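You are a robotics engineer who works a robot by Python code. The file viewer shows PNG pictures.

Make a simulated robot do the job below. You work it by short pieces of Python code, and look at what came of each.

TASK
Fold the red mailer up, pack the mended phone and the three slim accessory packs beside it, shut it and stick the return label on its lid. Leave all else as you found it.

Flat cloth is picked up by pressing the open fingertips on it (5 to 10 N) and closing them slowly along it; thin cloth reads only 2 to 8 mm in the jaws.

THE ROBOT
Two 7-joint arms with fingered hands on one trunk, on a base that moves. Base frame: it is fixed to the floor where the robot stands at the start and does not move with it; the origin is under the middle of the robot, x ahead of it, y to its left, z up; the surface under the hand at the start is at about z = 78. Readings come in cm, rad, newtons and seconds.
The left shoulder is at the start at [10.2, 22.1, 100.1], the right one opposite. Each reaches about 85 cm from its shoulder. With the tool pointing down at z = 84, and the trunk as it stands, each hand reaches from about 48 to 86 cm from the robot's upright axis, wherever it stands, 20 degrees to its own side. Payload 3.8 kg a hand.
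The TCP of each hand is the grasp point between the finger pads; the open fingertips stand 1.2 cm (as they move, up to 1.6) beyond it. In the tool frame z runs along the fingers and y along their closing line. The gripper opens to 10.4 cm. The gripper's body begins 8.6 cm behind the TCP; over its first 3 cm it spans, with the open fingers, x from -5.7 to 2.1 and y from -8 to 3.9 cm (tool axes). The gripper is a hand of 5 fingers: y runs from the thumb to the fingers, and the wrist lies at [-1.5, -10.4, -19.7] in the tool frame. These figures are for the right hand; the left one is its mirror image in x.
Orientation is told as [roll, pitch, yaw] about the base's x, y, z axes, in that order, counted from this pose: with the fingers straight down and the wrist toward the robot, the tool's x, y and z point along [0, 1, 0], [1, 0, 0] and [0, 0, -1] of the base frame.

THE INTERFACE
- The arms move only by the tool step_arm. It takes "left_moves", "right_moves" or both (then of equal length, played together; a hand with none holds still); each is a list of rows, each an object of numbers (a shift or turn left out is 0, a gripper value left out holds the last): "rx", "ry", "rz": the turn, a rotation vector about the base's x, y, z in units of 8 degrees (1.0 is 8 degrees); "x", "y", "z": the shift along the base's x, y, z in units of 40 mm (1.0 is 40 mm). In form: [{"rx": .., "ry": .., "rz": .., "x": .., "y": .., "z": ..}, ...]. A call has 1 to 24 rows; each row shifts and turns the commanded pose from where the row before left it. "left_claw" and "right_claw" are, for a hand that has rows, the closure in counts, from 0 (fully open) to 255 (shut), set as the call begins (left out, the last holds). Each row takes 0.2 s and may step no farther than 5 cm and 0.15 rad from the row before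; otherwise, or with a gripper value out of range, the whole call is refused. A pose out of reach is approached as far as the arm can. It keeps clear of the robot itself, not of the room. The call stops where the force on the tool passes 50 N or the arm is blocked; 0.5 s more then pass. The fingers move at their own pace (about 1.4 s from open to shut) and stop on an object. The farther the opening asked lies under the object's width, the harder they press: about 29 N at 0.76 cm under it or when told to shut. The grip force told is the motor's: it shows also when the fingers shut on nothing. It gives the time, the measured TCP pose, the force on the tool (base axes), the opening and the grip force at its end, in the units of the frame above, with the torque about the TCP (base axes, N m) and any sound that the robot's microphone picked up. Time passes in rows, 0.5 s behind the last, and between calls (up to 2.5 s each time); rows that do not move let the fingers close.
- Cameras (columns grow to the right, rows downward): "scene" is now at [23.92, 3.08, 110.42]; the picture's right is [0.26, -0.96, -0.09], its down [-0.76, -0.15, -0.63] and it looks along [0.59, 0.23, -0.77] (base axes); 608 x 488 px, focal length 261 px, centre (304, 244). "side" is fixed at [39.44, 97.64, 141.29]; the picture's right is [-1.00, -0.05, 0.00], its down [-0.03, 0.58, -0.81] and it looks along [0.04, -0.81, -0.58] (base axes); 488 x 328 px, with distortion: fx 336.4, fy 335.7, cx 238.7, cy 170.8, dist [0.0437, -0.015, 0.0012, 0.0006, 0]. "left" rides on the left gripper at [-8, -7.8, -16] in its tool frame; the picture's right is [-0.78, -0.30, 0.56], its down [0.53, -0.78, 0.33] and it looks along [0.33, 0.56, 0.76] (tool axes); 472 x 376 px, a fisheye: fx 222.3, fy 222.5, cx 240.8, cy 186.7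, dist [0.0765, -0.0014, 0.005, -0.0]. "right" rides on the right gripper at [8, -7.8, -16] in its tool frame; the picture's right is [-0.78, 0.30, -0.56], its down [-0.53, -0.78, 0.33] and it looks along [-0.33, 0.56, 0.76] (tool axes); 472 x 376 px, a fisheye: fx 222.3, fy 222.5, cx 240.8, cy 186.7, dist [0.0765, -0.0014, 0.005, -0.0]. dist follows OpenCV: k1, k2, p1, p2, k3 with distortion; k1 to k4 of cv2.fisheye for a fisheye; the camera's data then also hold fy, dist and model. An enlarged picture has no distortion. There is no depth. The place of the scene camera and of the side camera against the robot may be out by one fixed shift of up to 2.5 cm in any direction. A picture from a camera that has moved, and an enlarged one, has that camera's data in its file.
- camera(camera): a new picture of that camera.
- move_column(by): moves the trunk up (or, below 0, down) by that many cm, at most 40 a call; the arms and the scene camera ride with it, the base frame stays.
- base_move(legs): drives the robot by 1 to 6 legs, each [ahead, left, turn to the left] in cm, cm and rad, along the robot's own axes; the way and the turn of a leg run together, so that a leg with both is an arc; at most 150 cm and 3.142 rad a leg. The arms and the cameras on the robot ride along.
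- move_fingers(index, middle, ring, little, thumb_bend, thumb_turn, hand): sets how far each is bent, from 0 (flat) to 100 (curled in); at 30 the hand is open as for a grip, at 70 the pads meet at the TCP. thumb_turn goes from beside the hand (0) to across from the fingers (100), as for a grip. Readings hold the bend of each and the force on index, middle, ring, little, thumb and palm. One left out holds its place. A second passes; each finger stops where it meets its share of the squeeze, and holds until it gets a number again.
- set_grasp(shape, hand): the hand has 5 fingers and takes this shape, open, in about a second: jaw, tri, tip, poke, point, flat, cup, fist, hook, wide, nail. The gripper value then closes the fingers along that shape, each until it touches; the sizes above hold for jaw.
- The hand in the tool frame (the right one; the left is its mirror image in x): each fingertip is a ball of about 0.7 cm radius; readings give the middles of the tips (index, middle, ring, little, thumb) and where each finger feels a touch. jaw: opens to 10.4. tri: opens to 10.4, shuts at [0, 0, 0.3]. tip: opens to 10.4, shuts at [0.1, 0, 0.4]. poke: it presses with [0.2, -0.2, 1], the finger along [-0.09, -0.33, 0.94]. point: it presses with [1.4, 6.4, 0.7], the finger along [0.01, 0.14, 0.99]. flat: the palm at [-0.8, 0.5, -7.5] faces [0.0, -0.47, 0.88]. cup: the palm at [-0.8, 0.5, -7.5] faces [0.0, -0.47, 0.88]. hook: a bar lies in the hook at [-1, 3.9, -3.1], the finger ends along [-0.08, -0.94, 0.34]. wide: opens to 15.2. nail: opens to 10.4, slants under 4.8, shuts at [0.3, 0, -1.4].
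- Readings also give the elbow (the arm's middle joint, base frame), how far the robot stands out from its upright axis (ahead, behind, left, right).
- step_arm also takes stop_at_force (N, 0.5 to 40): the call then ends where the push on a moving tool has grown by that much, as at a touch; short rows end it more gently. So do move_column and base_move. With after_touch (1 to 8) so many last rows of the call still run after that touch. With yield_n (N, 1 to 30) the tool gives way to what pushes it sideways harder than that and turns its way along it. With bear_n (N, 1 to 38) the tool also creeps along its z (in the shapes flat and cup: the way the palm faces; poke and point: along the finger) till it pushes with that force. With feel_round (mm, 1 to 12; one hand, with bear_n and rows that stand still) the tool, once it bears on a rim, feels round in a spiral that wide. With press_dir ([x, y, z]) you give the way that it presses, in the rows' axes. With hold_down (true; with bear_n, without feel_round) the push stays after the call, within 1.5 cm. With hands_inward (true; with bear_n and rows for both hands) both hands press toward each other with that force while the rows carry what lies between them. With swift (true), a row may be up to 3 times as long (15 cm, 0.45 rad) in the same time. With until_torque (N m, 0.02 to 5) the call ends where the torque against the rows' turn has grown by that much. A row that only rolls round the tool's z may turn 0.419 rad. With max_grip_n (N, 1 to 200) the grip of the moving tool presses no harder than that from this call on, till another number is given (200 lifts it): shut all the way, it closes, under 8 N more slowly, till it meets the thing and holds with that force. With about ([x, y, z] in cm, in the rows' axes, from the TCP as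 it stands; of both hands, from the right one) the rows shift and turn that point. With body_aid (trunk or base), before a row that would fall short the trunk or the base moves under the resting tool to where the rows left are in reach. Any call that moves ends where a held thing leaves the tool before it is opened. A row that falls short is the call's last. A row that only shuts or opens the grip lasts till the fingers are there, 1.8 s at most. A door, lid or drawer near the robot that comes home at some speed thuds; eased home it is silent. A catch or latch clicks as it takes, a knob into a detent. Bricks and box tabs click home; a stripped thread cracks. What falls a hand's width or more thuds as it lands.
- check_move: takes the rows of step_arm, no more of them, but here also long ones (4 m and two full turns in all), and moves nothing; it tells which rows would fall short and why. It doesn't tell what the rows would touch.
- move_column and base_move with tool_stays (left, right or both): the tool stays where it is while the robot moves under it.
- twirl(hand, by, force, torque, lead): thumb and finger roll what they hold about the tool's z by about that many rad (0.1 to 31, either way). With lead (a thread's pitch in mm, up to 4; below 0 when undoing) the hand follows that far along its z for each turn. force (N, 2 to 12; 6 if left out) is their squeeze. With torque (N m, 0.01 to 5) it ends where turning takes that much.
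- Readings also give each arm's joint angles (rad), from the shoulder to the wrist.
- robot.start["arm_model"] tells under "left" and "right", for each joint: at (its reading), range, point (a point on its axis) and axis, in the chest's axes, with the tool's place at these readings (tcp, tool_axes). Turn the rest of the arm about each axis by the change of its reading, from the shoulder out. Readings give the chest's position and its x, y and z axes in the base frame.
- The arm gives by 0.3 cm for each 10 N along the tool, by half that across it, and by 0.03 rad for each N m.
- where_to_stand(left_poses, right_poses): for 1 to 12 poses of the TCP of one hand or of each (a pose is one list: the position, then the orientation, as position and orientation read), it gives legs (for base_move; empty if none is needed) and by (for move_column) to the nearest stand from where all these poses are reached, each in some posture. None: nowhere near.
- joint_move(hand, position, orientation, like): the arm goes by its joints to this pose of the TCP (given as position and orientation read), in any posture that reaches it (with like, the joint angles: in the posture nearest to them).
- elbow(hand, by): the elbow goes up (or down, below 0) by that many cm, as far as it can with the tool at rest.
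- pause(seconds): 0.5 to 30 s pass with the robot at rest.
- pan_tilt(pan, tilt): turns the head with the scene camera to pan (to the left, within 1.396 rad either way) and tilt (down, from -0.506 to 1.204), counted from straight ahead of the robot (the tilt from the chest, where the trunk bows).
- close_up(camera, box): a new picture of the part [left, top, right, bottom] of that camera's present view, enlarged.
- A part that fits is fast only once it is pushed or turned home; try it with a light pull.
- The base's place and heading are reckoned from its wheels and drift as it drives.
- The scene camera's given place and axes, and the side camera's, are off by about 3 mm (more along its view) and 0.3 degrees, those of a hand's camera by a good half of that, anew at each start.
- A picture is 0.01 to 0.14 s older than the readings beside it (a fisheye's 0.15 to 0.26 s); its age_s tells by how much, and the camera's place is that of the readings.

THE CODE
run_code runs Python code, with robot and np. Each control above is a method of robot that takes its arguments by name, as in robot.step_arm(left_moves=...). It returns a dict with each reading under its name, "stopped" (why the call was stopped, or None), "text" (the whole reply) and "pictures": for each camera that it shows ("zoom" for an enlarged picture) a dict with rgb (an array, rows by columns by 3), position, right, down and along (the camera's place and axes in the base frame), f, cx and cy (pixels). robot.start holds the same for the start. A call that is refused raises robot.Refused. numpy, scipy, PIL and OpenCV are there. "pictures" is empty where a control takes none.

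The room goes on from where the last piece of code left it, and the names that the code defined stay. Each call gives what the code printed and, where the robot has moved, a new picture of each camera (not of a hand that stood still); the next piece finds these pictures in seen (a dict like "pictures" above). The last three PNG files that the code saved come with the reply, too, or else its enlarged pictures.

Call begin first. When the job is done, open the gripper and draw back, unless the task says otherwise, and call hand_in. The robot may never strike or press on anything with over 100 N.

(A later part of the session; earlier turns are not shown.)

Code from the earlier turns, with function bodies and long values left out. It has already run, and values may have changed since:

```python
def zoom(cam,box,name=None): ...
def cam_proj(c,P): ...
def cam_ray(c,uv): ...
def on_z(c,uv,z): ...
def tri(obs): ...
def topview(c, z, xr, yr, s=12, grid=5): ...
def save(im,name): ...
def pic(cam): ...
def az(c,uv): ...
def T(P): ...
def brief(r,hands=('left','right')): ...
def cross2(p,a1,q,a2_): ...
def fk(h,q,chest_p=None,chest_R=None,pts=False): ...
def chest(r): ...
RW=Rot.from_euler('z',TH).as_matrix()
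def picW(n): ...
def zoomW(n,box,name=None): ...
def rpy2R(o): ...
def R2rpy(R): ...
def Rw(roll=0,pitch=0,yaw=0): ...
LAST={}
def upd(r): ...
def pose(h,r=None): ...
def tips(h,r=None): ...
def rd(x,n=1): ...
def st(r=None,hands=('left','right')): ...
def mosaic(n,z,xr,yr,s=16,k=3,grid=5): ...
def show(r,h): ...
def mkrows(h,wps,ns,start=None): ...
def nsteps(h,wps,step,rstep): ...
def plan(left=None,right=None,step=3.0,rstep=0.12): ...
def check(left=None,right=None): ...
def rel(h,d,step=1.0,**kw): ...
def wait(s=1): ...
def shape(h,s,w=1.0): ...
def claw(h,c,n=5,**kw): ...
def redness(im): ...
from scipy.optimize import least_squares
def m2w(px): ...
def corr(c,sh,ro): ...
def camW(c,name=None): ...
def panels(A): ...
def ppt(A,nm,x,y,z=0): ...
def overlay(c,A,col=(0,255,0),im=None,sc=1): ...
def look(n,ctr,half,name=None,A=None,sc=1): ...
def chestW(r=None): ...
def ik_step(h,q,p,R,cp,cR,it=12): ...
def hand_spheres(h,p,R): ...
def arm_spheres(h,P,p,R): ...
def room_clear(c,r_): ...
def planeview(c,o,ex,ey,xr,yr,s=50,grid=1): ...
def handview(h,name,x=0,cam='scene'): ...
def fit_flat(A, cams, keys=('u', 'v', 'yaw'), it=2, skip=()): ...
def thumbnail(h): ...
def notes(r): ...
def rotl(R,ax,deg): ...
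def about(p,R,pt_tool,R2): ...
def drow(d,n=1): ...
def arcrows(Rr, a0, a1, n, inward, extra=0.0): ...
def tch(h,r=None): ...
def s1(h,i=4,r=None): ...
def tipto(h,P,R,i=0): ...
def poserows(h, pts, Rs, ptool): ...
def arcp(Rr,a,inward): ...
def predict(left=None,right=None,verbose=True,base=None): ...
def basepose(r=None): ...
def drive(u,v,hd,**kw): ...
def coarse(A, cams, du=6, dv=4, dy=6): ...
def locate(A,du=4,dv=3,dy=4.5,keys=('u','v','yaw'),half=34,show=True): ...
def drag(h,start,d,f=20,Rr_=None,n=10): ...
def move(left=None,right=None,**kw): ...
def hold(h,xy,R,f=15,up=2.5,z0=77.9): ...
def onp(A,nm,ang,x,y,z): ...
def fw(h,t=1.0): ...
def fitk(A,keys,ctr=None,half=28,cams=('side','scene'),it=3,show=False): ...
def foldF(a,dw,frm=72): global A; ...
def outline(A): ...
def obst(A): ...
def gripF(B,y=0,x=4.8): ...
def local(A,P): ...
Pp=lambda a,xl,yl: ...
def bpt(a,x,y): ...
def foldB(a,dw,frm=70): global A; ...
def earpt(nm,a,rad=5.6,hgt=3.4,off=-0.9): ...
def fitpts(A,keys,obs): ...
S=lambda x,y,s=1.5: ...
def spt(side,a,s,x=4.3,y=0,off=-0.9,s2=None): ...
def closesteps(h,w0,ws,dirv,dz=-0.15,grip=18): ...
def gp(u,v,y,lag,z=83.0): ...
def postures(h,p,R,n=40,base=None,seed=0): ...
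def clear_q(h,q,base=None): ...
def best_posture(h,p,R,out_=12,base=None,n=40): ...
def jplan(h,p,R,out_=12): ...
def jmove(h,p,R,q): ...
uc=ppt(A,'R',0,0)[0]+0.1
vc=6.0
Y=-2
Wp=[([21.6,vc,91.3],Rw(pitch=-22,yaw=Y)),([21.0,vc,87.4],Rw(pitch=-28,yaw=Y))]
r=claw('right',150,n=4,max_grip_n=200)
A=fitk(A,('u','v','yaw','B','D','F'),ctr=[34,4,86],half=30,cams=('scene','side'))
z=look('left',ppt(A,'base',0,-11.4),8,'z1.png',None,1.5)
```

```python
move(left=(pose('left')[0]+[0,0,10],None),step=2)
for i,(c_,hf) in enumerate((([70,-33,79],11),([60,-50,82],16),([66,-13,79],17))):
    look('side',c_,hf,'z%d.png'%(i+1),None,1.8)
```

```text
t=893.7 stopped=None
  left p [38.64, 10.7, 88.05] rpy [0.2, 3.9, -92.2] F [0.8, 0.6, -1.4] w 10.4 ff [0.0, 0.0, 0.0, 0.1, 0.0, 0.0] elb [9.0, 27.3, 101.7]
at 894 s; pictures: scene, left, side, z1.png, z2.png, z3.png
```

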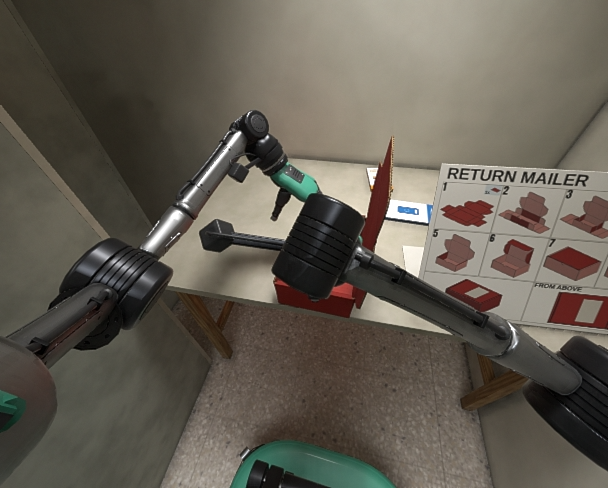

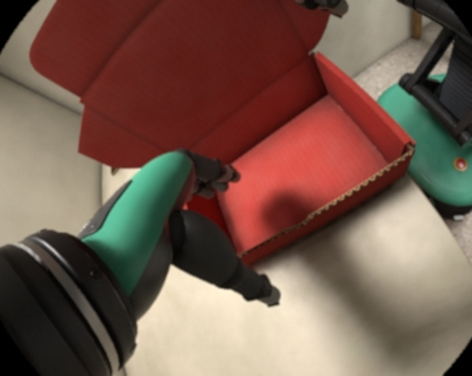

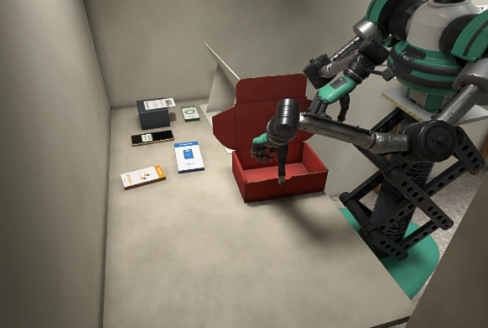

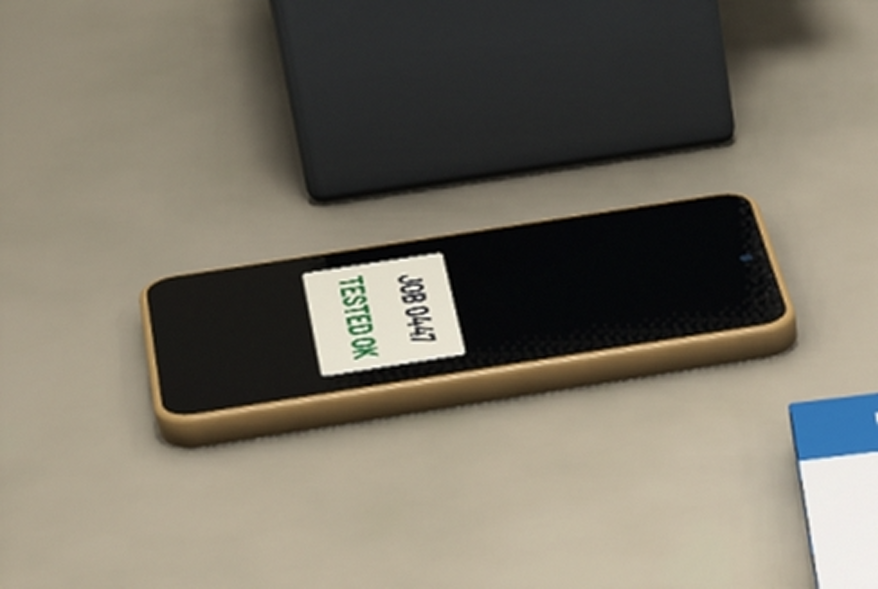

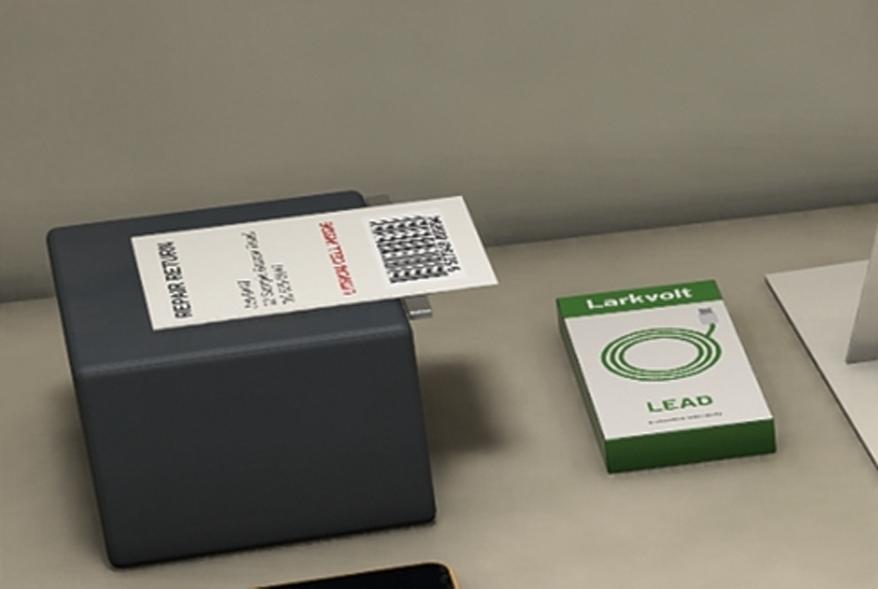

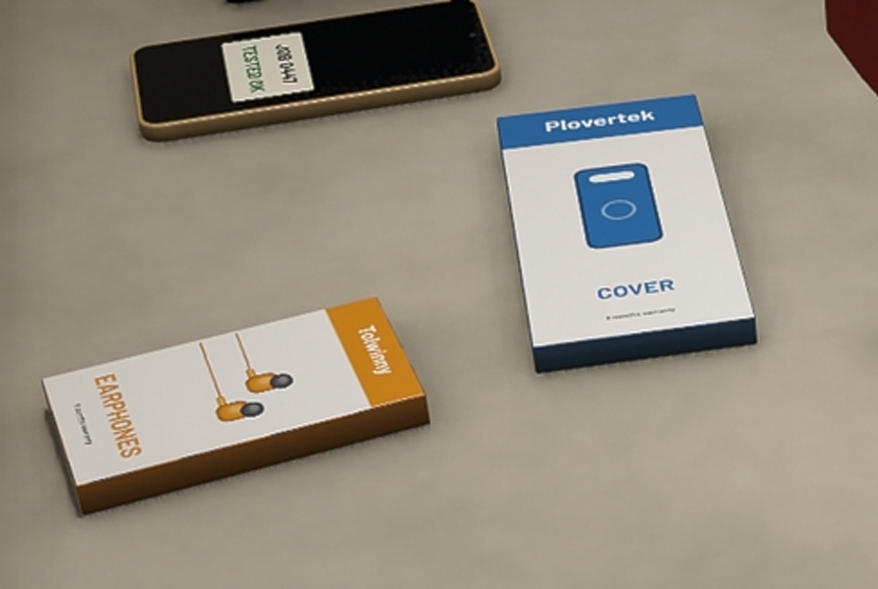

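```python
zz=[look('side',c_,hf) for c_,hf in (([70,-33,79],11),([60,-50,82],16),([66,-13,79],17))]
ZT=78.08
def boxpt(b,sx,sy,top):
    u,v,yw,L,Wd_,H=b; c,s=np.cos(np.radians(yw)),np.sin(np.radians(yw))
    return np.array([u+c*sx*L/2-s*sy*Wd_/2,v+s*sx*L/2+c*sy*Wd_/2,ZT+H*top])
def fitbox(b0,obs,fixed=()):
    idx=[i for i in range(6) if i not in fixed]
    def mk(x): b=np.array(b0,float); b[idx]=x; return b
    s=least_squares(lambda x:np.concatenate([cam_proj(c,boxpt(mk(x),*k))[0]-np.array(uv) for c,k,uv in obs]),np.array(b0,float)[idx])
    print(rd(mk(s.x),2),'res %.1f'%np.abs(s.fun).max()); return mk(s.x)
S8=lambda x,y:S(x,y,1.8)
# L along yaw
ITEM={}
ITEM['blue']=fitbox([59,-16,-90,16,8,1.5],[(zz[2],(1,1,1),S8(497,117)),(zz[2],(1,-1,1),S8(695,95)),(zz[2],(-1,1,1),S8(533,346)),(zz[2],(-1,-1,1),S8(755,317)),(zz[2],(-1,1,0),S8(536,373)),(zz[2],(-1,-1,0),S8(757,344))])
ITEM['orange']=fitbox([73,-9,8,12,6,2],[(zz[2],(1,-1,1),S8(42,379)),(zz[2],(-1,-1,1),S8(377,297)),(zz[2],(1,1,1),S8(76,485)),(zz[2],(-1,1,1),S8(426,393)),(zz[2],(1,1,0),S8(82,515)),(zz[2],(-1,1,0),S8(430,423))])
ITEM['green']=fitbox([53,-50,-90,11,6,1.5],[(zz[1],(1,1,1),S8(556,298)),(zz[1],(1,-1,1),S8(715,280)),(zz[1],(-1,1,1),S8(604,439)),(zz[1],(-1,-1,1),S8(774,418)),(zz[1],(-1,1,0),S8(608,473)),(zz[1],(-1,-1,0),S8(776,452))])
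ITEM['phone']=fitbox([70,-32,0,15,7,0.9],[(zz[0],(1,-1,1),S8(136,281)),(zz[0],(-1,-1,1),S8(748,190)),(zz[0],(1,1,1),S8(156,420)),(zz[0],(-1,1,1),S8(798,319)),(zz[0],(1,1,0),S8(159,451)),(zz[0],(-1,1,0),S8(799,350))])
ITEM['printer']=fitbox([68,-46,0,12,11,9],[(zz[1],(1,-1,1),S8(45,229)),(zz[1],(-1,-1,1),S8(362,189)),(zz[1],(1,1,1),S8(76,372)),(zz[1],(-1,1,1),S8(412,324)),(zz[1],(1,1,0),S8(108,569)),(zz[1],(-1,1,0),S8(438,521))])
hl=ZT+ITEM['printer'][5]+0.1
print(rd(on_z(zz[1],[S8(132,237),S8(461,196),S8(498,283),S8(154,329)],hl),2))
print('sign base',rd(on_z(zz[1],[S8(766,274),S8(878,468)],78.2)))
```

```text
[58.56, -16.31, -92.79, 16.75, 8.31, 1.25] res 0.4
[73.95, -8.5, 9.27, 12.43, 6.8, 1.34] res 0.5
[52.67, -48.46, -90.09, 11.76, 5.96, 1.32] res 0.2
[69.33, -32.61, 2.19, 15.15, 6.88, 0.84] res 1.4
[67.46, -46.31, 2.19, 10.94, 11.58, 7.27] res 1.5
[[70.27, -50.15, 85.45], [58.94, -50.53, 85.45], [58.63, -43.02, 85.45], [70.0, -42.56, 85.45]]
sign base [[47.3, -56.9, 78.2], [46.5, -40.2, 78.2]]
at 894 s; pictures: 786_zoom.png, 788_zoom.png, 790_zoom.png
```

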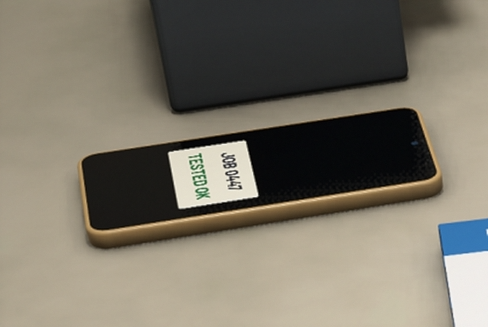

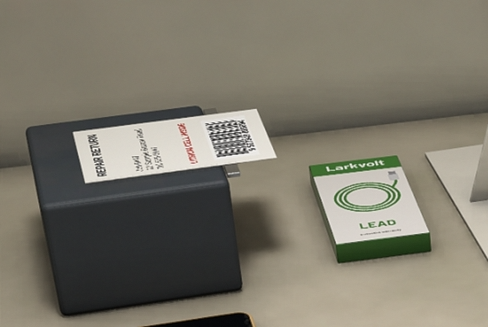

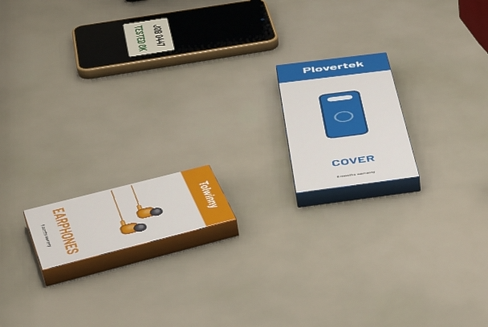

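```python
c=ppt(A,'base',-6.2,3); Rh=rotl(Rw(yaw=A['yaw']),'x',4)
hold('left',c[:2],Rh,18,up=0,z0=80.3)
shape('right','point',2.5)
def wingpt(nm,a,s=5.2,h=5.8,off=-0.9,**kw):
    sg={'DL':1,'DR':-1}[nm]; return ppt(dict(A,**{nm:a},**kw),nm,s,-sg*h,off)
print(rd(tips('right')[0]),rd(wingpt('DR',-15)),rd(wingpt('DR',105)))
Wa=[tipto('right',[20,4,92],Rw(pitch=-25,yaw=0)),tipto('right',[14.5,2,91],Rw(pitch=-50,yaw=5)),tipto('right',[14.5,-6.5,91],Rw(pitch=-52,yaw=12)),tipto('right',wingpt('DR',-15),Rw(pitch=-50,yaw=12))]
Wp=[tipto('right',wingpt('DR',a),Rw(pitch=np.interp(a,[0,90],[-50,-42]),yaw=np.interp(a,[0,40,90],[12,5,0]))) for a in np.linspace(0,105,8)]
predict(right=Wa+Wp); check(right=Wa+Wp)
```

```text
t=898.1 stopped=None
  left p [37.98, 10.06, 79.65] rpy [0.5, 1.8, -91.9] F [-3.4, 3.8, 18.5] w 10.38 ff [0.0, 18.6, 0.0, 0.0, 0.0, 0.0] elb [7.7, 26.5, 98.8]
    [(1, [0.81, 6.15, 1.12])]
[25.2, 4.3, 94.9] [18.6, -6.1, 91.7] [24.1, 1.2, 92.2]
 pred right err 0.002 q [1.05, 0.33, -1.87, 2.13, -0.55, -1.85, 1.7] elb [6.2, -33.4, 99.9] {}
 pred arm-arm 4.8
right hand would fall short: row 2, 3, 4, 5, 6, 7, 8, 9, 10 (row 2: the arm would meet the robot's body; short by 5.0 cm and 0.419 rad; another posture of the arm reaches the last pose; with body_aid the robot looks for a place from which the rows are in reach)
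right fingertips at the last pose, as now bent (base frame): [[22.4, 8.9, 92.5], [14.6, 3.7, 92.1], [14.5, 2.1, 92.3], [14.8, 0.9, 92.6], [18.3, 8.0, 92.3]]
at 902 s; pictures: scene, right, left, side
```

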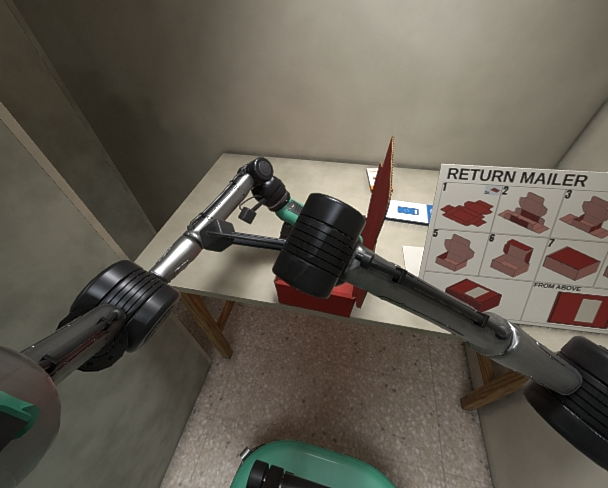

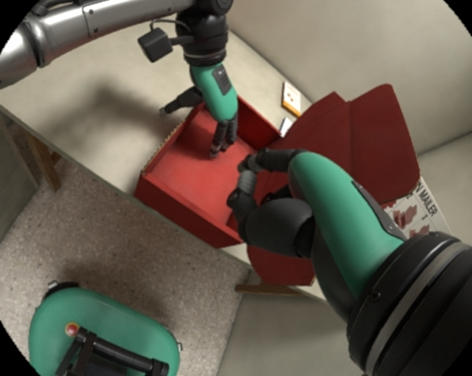

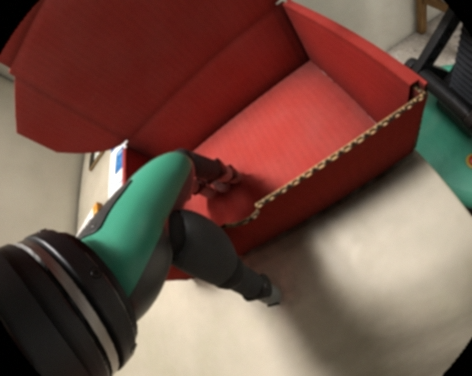

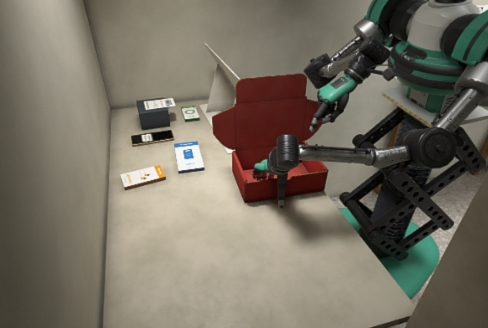

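```python
Wa=[tipto('right',[20,3,92],Rw(pitch=-15,yaw=15)),tipto('right',[14.5,0,91],Rw(pitch=-22,yaw=35)),tipto('right',[14.5,-6.8,90.5],Rw(pitch=-28,yaw=35)),tipto('right',wingpt('DR',-15,h=5.4),Rw(pitch=-30,yaw=30))]
Wp=[tipto('right',wingpt('DR',a,h=5.4),Rw(pitch=np.interp(a,[0,90],[-30,-28]),yaw=np.interp(a,[0,40,90],[28,18,4]))) for a in np.linspace(0,105,8)]
predict(right=Wa+Wp); check(right=Wa+Wp)
```

```text
pred right err 0.196 q [0.22, 0.27, -1.1, 2.26, -0.72, -1.41, 0.93] elb [-11.9, -31.1, 88.8] {'rwall': 2.4, 'reach': -0.2}
 pred arm-arm 8.1
right hand would fall short: row 2, 3, 4, 5, 6, 7 (row 2: joint 4 at its end (1 is at the shoulder); short by 3.8 cm and 0.227 rad; another posture of the arm reaches the last pose; with body_aid the robot looks for a place from which the rows are in reach)
right fingertips at the last pose, as now bent (base frame): [[22.4, 9.0, 92.0], [15.1, 3.3, 93.9], [15.2, 1.7, 94.2], [15.7, 0.6, 94.5], [18.5, 7.7, 92.9]]
at 902 s; pictures: scene, side
```

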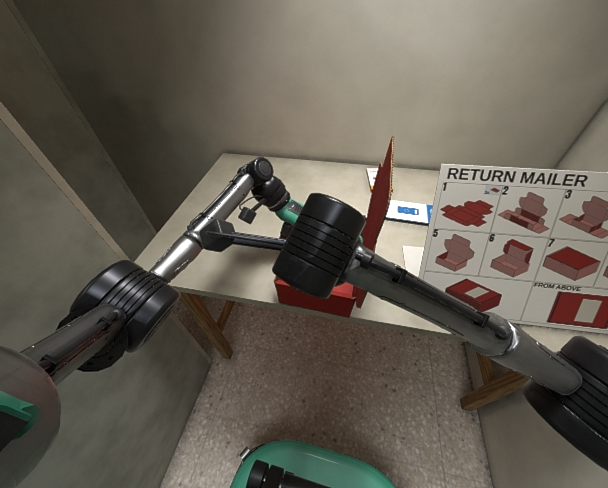

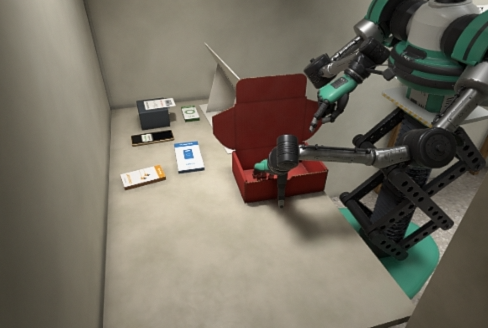

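```python
c=ppt(A,'base',-6.2,0.5)
move(left=(pose('left')[0]+[0,0,2],None),step=1.5); move(left=([c[0],c[1],82],Rh),step=1.5)
drive(-26.5,-3.5,-8,tool_stays='both')
A=fitk(A,('u','v','yaw','B'),ctr=[34,4,86],half=30,cams=('scene','left','right'))
c=ppt(A,'base',-6.2,0.5); hold('left',c[:2],Rh,18,up=0,z0=80.3)
Wa=[tipto('right',[20,3,92],Rw(pitch=-22,yaw=5)),tipto('right',[14.5,1,91],Rw(pitch=-32,yaw=15)),tipto('right',[14.5,-6.8,90.5],Rw(pitch=-36,yaw=18)),tipto('right',wingpt('DR',-15,h=5.4),Rw(pitch=-38,yaw=15))]
Wp=[tipto('right',wingpt('DR',a,h=5.4),Rw(pitch=np.interp(a,[0,90],[-38,-32]),yaw=np.interp(a,[0,40,90],[14,8,0]))) for a in np.linspace(0,105,8)]
predict(right=Wa+Wp); check(right=Wa+Wp)
```

```text
t=903.1 stopped=None
  left p [37.89, 10.17, 80.82] rpy [-0.3, 3.9, -91.8] F [-0.8, 0.2, 0.3] w 10.41 ff [0.0, 0.1, 0.1, 0.1, 0.0, 0.1] elb [7.8, 26.3, 99.4]
t=904.0 stopped=None
  left p [35.35, 10.22, 81.84] rpy [0.1, 4.4, -92.2] F [0.9, 0.0, -0.3] w 10.37 ff [0.0, 0.0, 0.1, 0.1, 0.0, 0.0] elb [5.9, 28.0, 98.0]
t=907.3 stopped=None
  left p [35.38, 10.12, 81.83] rpy [-0.1, 4.1, -92.7] F [0.3, 0.3, 0.3] w 10.37 ff [0.0, 0.0, 0.0, 0.0, 0.0, 0.0] elb [5.0, 24.8, 101.9]
  right p [19.18, 2.71, 94.86] rpy [-0.1, 0.0, 0.0] F [0.3, -0.1, -0.3] w 0.02 ff [0.0, 0.1, 0.0, 0.0, 0.1, 0.0] elb [-0.8, -27.4, 101.3]
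base [-26.2, -2.9, -8.1]
fit 681 rms 2.26 {'u': 34.12, 'v': 3.85, 'yaw': -92.36, 'B': 88.57}
t=910.9 stopped=None
  left p [34.93, 10.0, 79.74] rpy [0.7, 1.9, -92.2] F [-2.0, 3.4, 17.1] w 10.42 ff [0.0, 18.2, 0.1, 0.0, 0.1, 0.0] elb [4.0, 24.6, 101.0]
    [(1, [0.83, 6.19, 1.17])]
 pred right err 0.001 q [0.91, 0.29, -1.51, 2.0, -0.38, -1.55, 1.42] elb [-5.9, -34.1, 97.3] {'rwall': 6.2}
 pred arm-arm 5.7
every row is in reach
right fingertips at the last pose, as now bent (base frame): [[22.0, 8.9, 91.9], [14.3, 3.7, 93.1], [14.3, 2.1, 93.3], [14.6, 0.9, 93.7], [18.0, 7.9, 92.5]]
at 911 s; pictures: scene, left, side, 804_zoom.png, 806_zoom.png, 808_zoom.png
```

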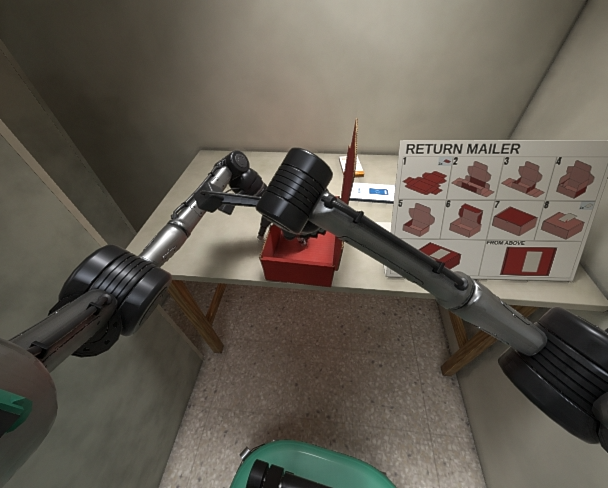

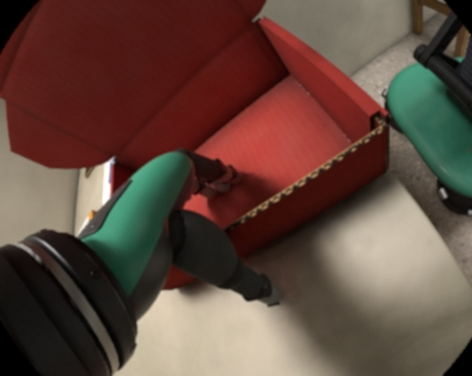

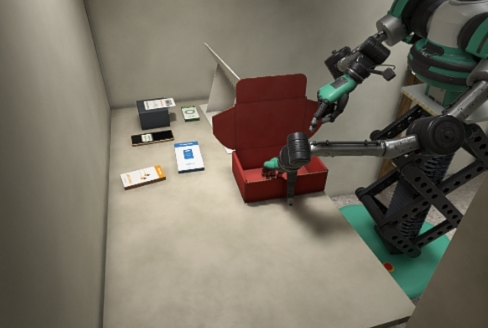

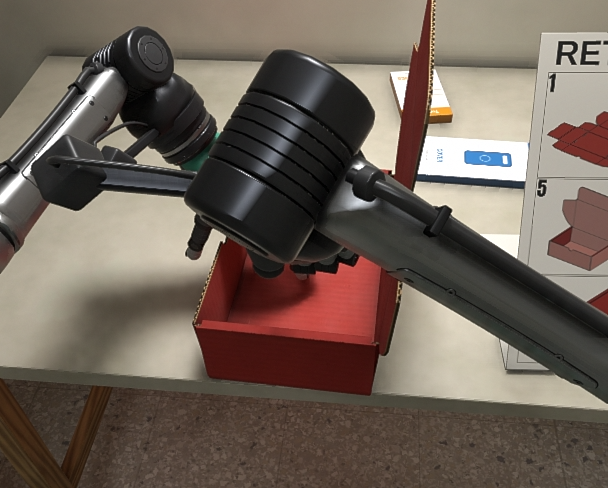

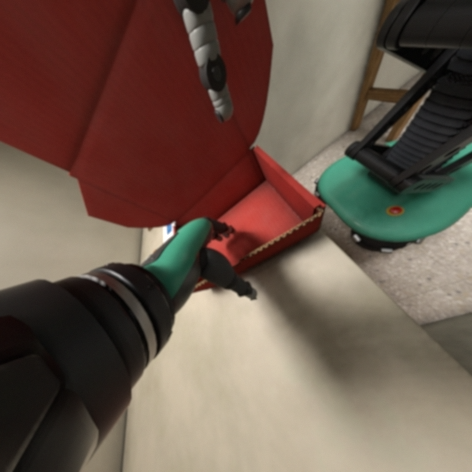

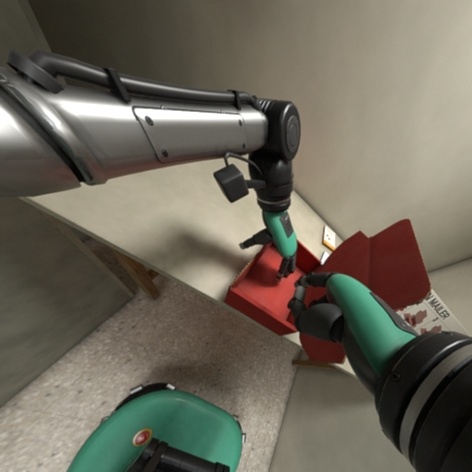

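```python
import inspect
print(A)
st()
print([ (np.round(p,1)) for p,R in Wa])
print([ (np.round(p,1)) for p,R in Wp])
```

```text
{'u': 34.12, 'v': 3.85, 'yaw': -92.36, 'F': 85.78, 'B': 88.57, 'D': -2.44, 'BL': 90, 'FL': 90, 'L': 90, 'L1': 90, 'L2': 90, 'BR': 90, 'FR': 90, 'R': 90, 'R1': 90, 'R2': 90}
t=910.9 stopped=None
  left p [34.93, 10.0, 79.74] rpy [0.7, 1.9, -92.2] F [-2.0, 3.4, 17.1] w 10.42 ff [0.0, 18.2, 0.1, 0.0, 0.1, 0.0] elb [4.0, 24.6, 101.0]
  right p [18.79, 2.81, 94.98] rpy [-0.2, -0.1, -0.1] F [-0.8, 0.1, -0.2] w 0.02 ff [0.0, 0.1, 0.0, 0.0, 0.0, 0.0] elb [-0.8, -27.4, 101.3]
[array([14.3,  1.2, 89.7]), array([ 9.7, -1.7, 87.7]), array([10.1, -9.6, 86.9]), array([13.6, -8.6, 87.5])]
[array([13.2, -7.2, 87.6]), array([13. , -5.7, 87.7]), array([13.2, -4.2, 87.9]), array([13.7, -2.8, 88.1]), array([14.6, -1.6, 88.3]), array([15.6, -0.7, 88.4]), array([16.9, -0.1, 88.5]), array([18.2, -0.1, 88.5])]
at 911 s; pictures: none, as the robot has not moved
```

```python
r=move(right=Wa,step=1.5)
print(tips('right')[0])
look('scene',[22,-4,90],14,'a.png',A)
look('side',[28,-2,90],18,'b.png',A,sc=2)
```

```text
t=915.7 stopped=None
  right p [13.79, -8.73, 87.7] rpy [0.2, -38.2, 15.0] F [-0.5, -0.7, 0.6] w 0.02 ff [0.0, 0.0, 0.0, 0.1, 0.0, 0.1] elb [-12.7, -46.9, 102.4]
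[18.22590171 -6.16523328 91.52862885]
at 916 s; pictures: scene, right, side, a.png, b.png
```

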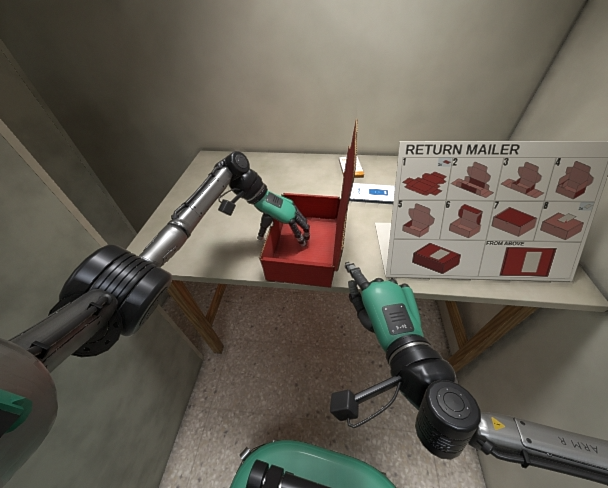

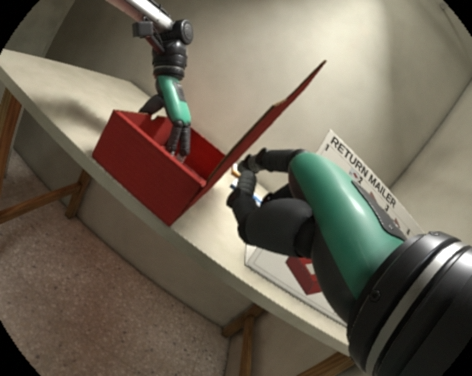

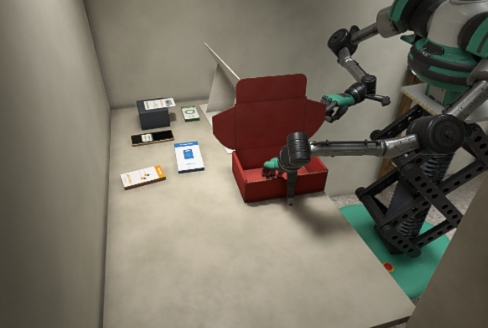

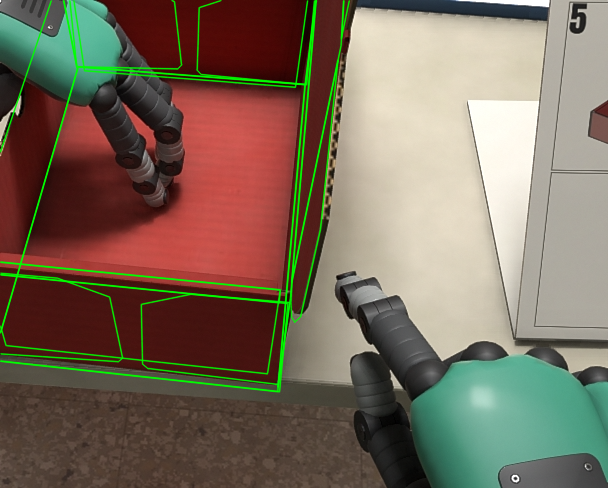

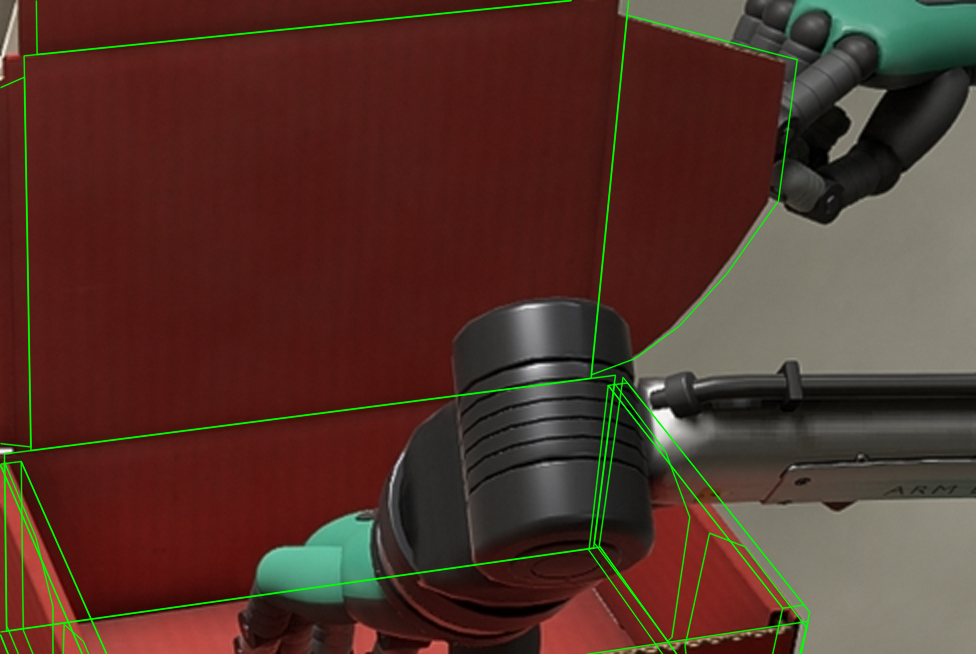

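```python
r=move(right=Wp[:4],step=0.6,rstep=0.05)
print(tips('right')[0], tch('right'))
look('scene',[22,-4,90],14,'a.png',dict(A,DR=45))
look('side',[28,-2,90],18,'b.png',dict(A,DR=45),sc=2)
```

```text
t=918.5 stopped=None
  right p [13.41, -2.78, 87.85] rpy [-0.2, -34.9, 7.1] F [-2.1, -1.6, -1.4] w 9.58 ff [2.9, 0.1, 0.0, 0.0, 0.1, 0.1] elb [-8.5, -39.5, 97.9]
[18.18734001 -0.83283221 91.33295384] [(0, [1.81, 6.59, 0.54])]
at 918 s; pictures: scene, right, side, a.png, b.png
```

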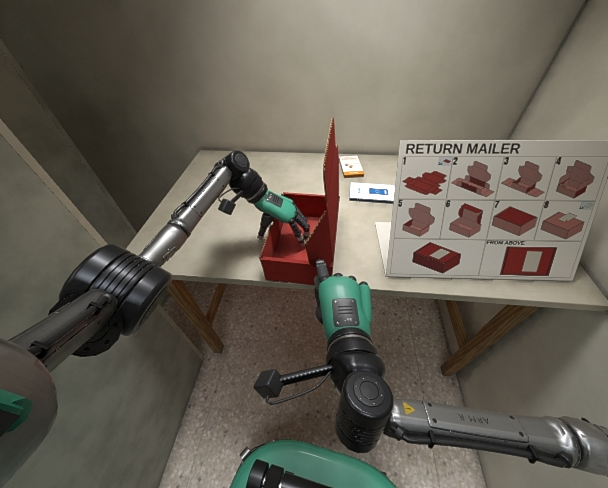

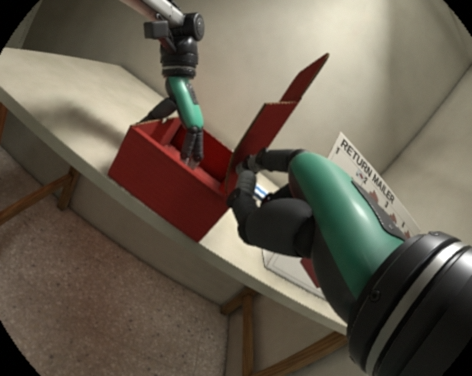

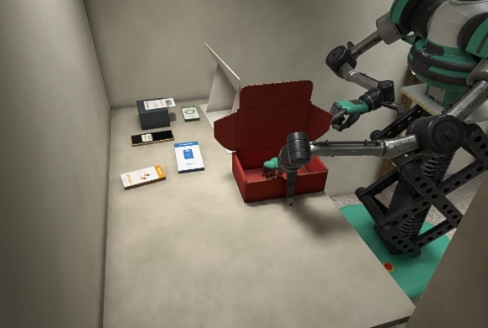

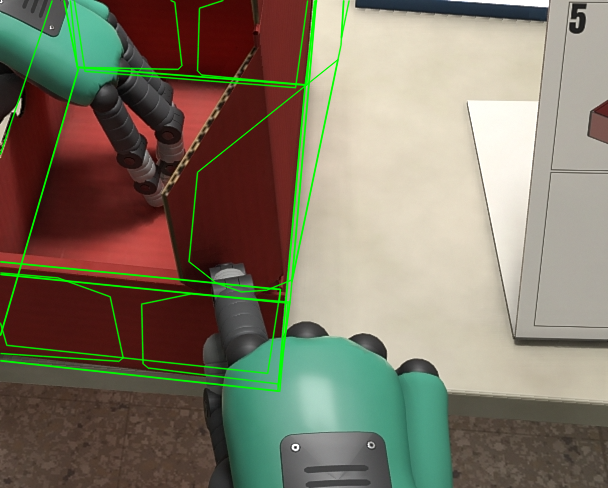

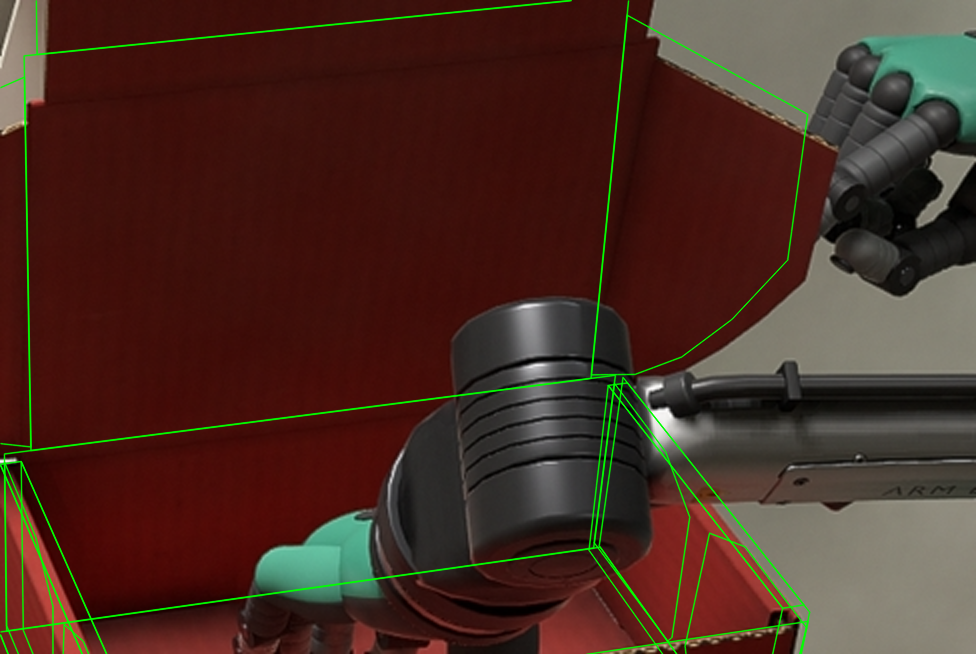

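```python
B=dict(A,D=11,DR=30)
B=fitk(B,['D','DR'],[26,-2,94],18,['scene','side'],True)
print(B)
```

```text
fit 380 rms 5.21 {'D': 9.4, 'DR': 34.82}
{'u': 34.12, 'v': 3.85, 'yaw': -92.36, 'F': 85.78, 'B': 88.57, 'D': 9.4, 'BL': 90, 'FL': 90, 'L': 90, 'L1': 90, 'L2': 90, 'BR': 90, 'FR': 90, 'R': 90, 'R1': 90, 'R2': 90, 'DR': 34.82}
at 918 s; pictures: 827_zoom.png, 829_zoom.png
```

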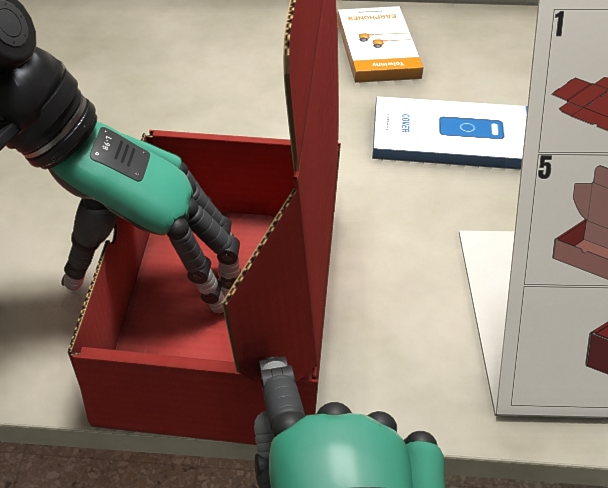

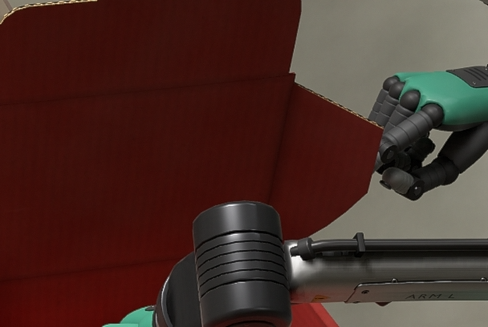

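```python
for a in [45,60,75,90,105]:
    print(a, rd(wingpt('DR',a,D=8)), rd(wingpt('DR',a)))
for p,R in Wp: print(rd(p+R@np.array(LAST['right_fingertips'][0])))
W2=[tipto('right',wingpt('DR',a,D=7),R) for a,(p,R) in zip([52,67,82,92],Wp[4:])]
r=move(right=W2,step=0.6,rstep=0.05,stop_at_force=8)
print(tips('right')[0], tch('right'))
B=fitk(dict(A,D=6,DR=88),['D','DR'],[26,-2,94],18,['scene','side'],True)
```

```text
45 [18.7, 0.2, 91.5] [18.7, -0.8, 92.0]
60 [19.7, 1.2, 91.3] [19.7, 0.1, 92.1]
75 [20.9, 1.8, 91.3] [20.9, 0.8, 92.2]
90 [22.2, 2.2, 91.2] [22.2, 1.2, 92.2]
105 [23.6, 2.2, 91.2] [23.6, 1.2, 92.2]
[17.5, -4.7, 91.3]
[17.5, -3.4, 91.4]
[17.8, -2.0, 91.5]
[18.5, -0.8, 91.6]
[19.5, 0.2, 91.7]
[20.7, 0.8, 91.7]
[22.0, 1.2, 91.8]
[23.4, 1.2, 91.8]
t=921.4 stopped=None
  right p [17.44, 0.82, 88.1] rpy [0.1, -32.2, -0.1] F [-2.1, 0.1, 0.0] w 0.01 ff [1.7, 0.1, 0.1, 0.0, 0.0, 0.0] elb [-5.7, -33.4, 96.7]
[22.81768469  2.25926259 91.41825489] [(0, [1.12, 7.07, 0.54])]
fit 416 rms 5.72 {'D': 4.72, 'DR': 94.7}
at 921 s; pictures: scene, right, side, 832_zoom.png, 834_zoom.png
```

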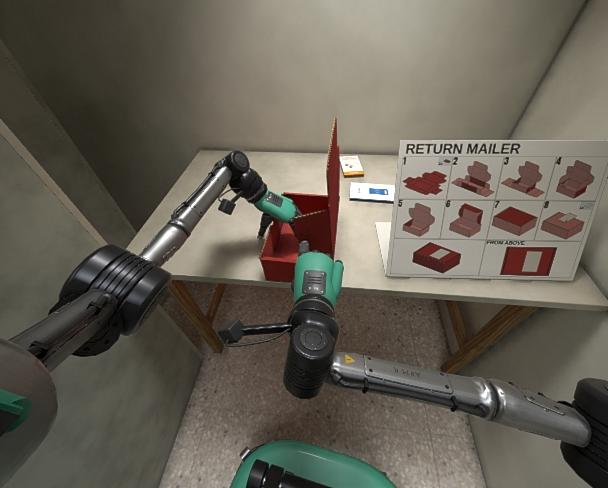

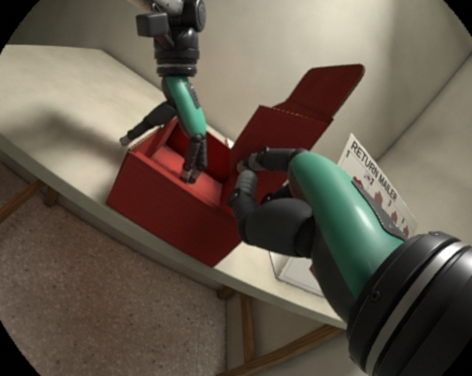

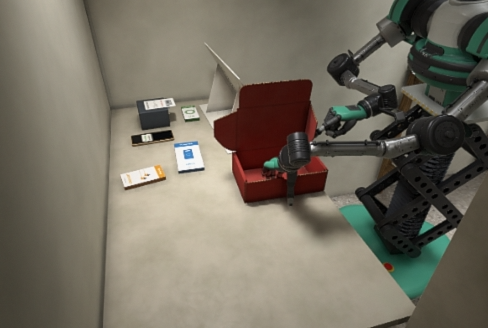

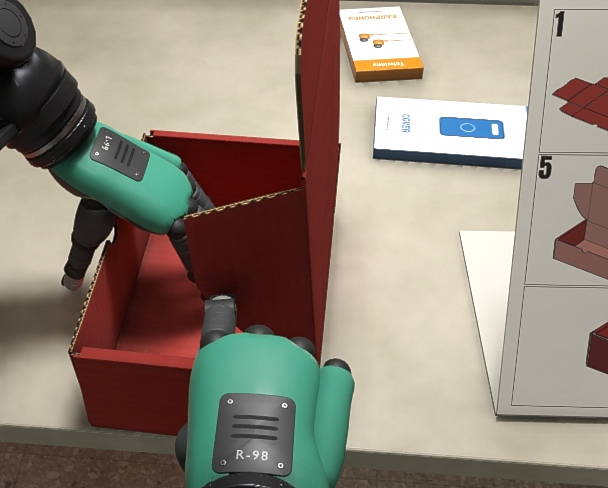

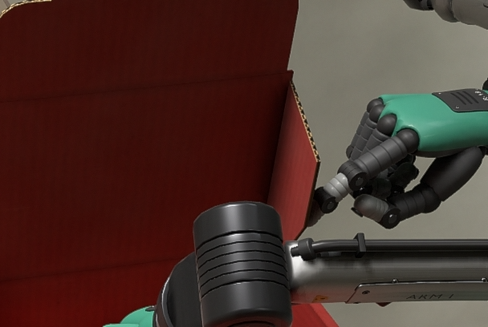

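```python
R=Wp[-1][1]
r=move(right=tipto('right',wingpt('DR',104,D=4),R),step=0.6)
print(tips('right')[0], tch('right'))
B=fitk(dict(A,D=4,DR=104),['D','DR'],[26,-2,94],18,['scene','side'],False)
wait(20)
r=move(right=[tipto('right',wingpt('DR',a,D=4),R) for a in (90,75,60)]+[tipto('right',wingpt('DR',60,D=4)+[-3,0,0],R)],step=0.8)
B=fitk(dict(A,D=2,DR=82),['D','DR'],[26,-2,94],18,['scene','side'],False)
look('scene',[26,-2,92],14,'a.png',B)
look('side',[28,-2,92],18,'b.png',B,sc=2)
```

```text
t=922.3 stopped=None
  right p [18.02, 0.51, 88.31] rpy [-0.2, -31.9, 0.2] F [-1.4, 0.6, 0.3] w 0.01 ff [1.8, 0.0, 0.0, 0.0, 0.1, 0.0] elb [-5.5, -33.4, 96.8]
[23.36445333  2.05988009 91.6534622 ] [(0, [1.15, 7.05, 0.44])]
Traceback (most recent call last):
  File "code96", line 4, in <module>
    B=fitk(dict(A,D=4,DR=104),['D','DR'],[26,-2,94],18,['scene','side'],False)
  File "code38", line 4, in fitk
    cs=[look(n,ctr,half) for n in cams]; A=fit_flat(A,cs,keys=keys,it=it)
                                           ~~~~~~~~^^^^^^^^^^^^^^^^^^^^^^
  File "code19", line 28, in fit_flat
    print('fit',len(obs),'rms %.2f'%np.sqrt(np.mean(s.fun**2)),{k:A[k] for k in keys})
                    ^^^
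UnboundLocalError: cannot access local variable 'obs' where it is not associated with a value
at 922 s; pictures: scene, right, side, 838_zoom.png, 840_zoom.png
```

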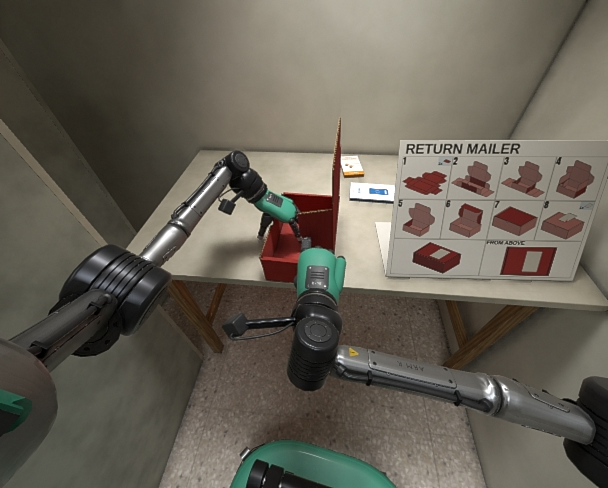

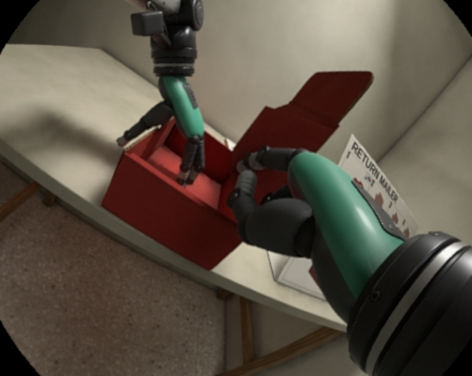

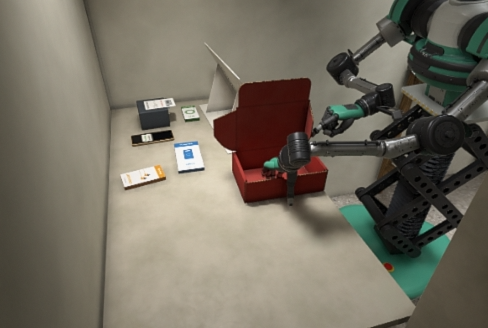

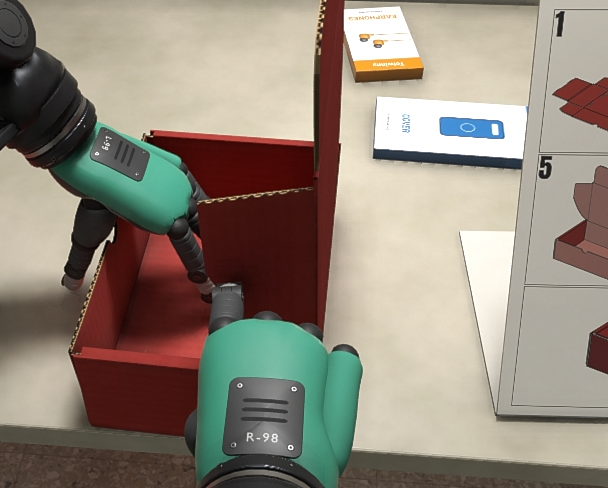

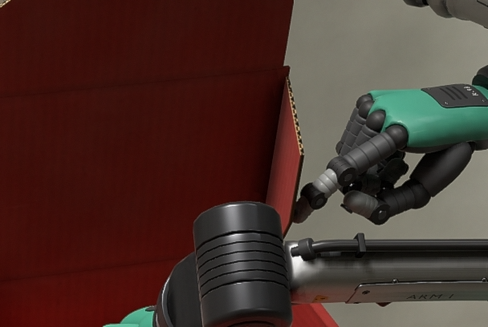

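```python
B=fitk(dict(A,D=4,DR=102),['D','DR'],[26,-2,94],18,show=True)
```

```text
fit 337 rms 2.97 {'D': 3.54, 'DR': 105.71}
at 922 s; pictures: z1.png, z2.png
```

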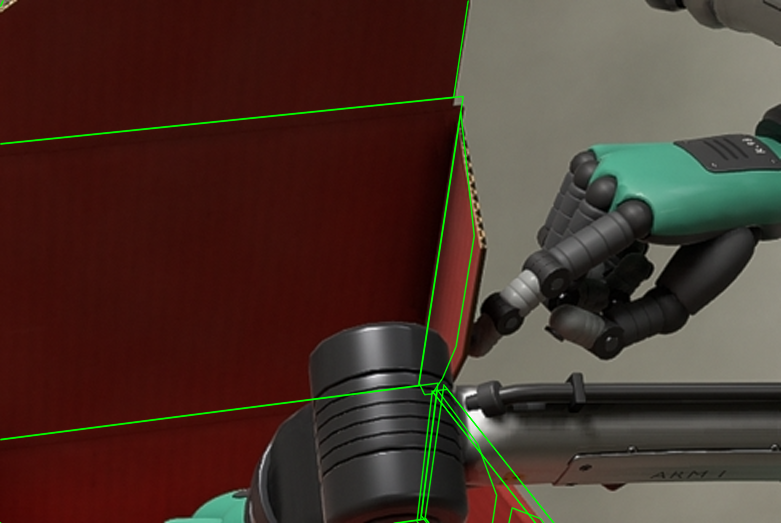

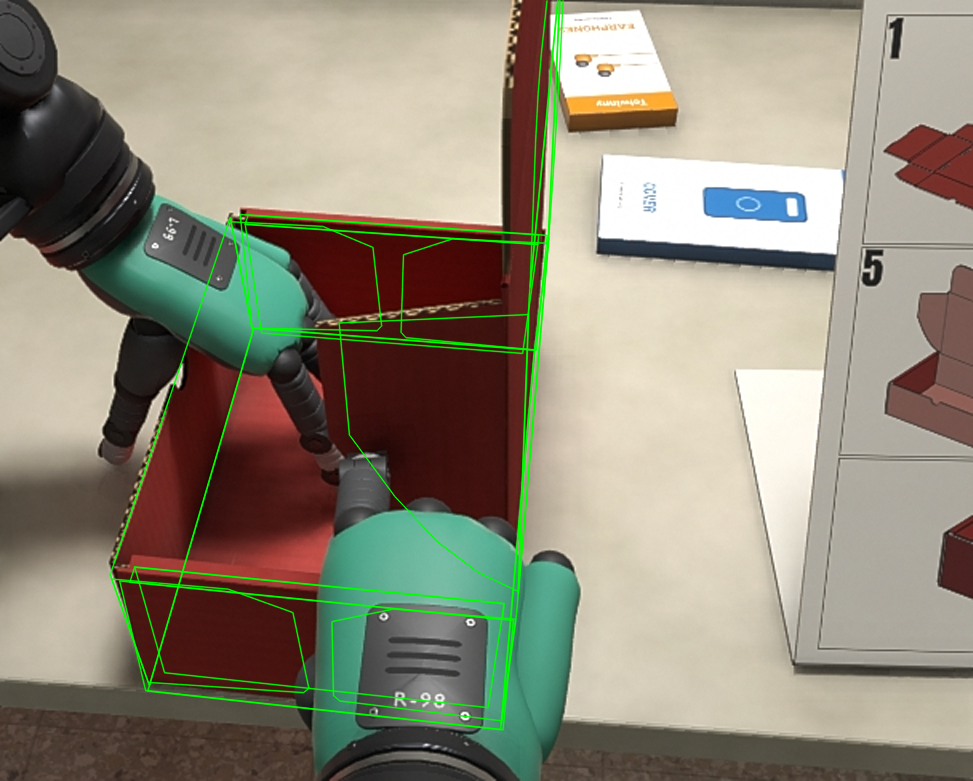

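```python
r=move(right=tipto('right',wingpt('DR',107.5,D=4),R),step=0.6)
wait(20)
r=move(right=[tipto('right',wingpt('DR',a,D=4),R) for a in (90,75,60)]+[tipto('right',wingpt('DR',60,D=4)+[-3,0,0],R)],step=0.8)
B=fitk(dict(A,D=2,DR=82),['D','DR'],[26,-2,94],18,show=True)
```

```text
t=922.9 stopped=None
  right p [18.55, 0.22, 88.33] rpy [-0.2, -31.8, 0.2] F [-1.8, 0.5, 0.8] w 0.01 ff [1.9, 0.1, 0.1, 0.0, 0.0, 0.1] elb [-5.7, -33.9, 96.9]
t=945.6 stopped=None
  right p [11.6, -0.72, 88.45] rpy [0.6, -32.3, -0.3] F [-0.3, 0.0, 0.5] w 0.0 ff [0.1, 0.1, 0.0, 0.0, 0.1, 0.1] elb [-7.9, -34.8, 95.5]
fit 340 rms 2.79 {'D': 3.35, 'DR': 87.21}
at 946 s; pictures: scene, right, side, z1.png, z2.png
```

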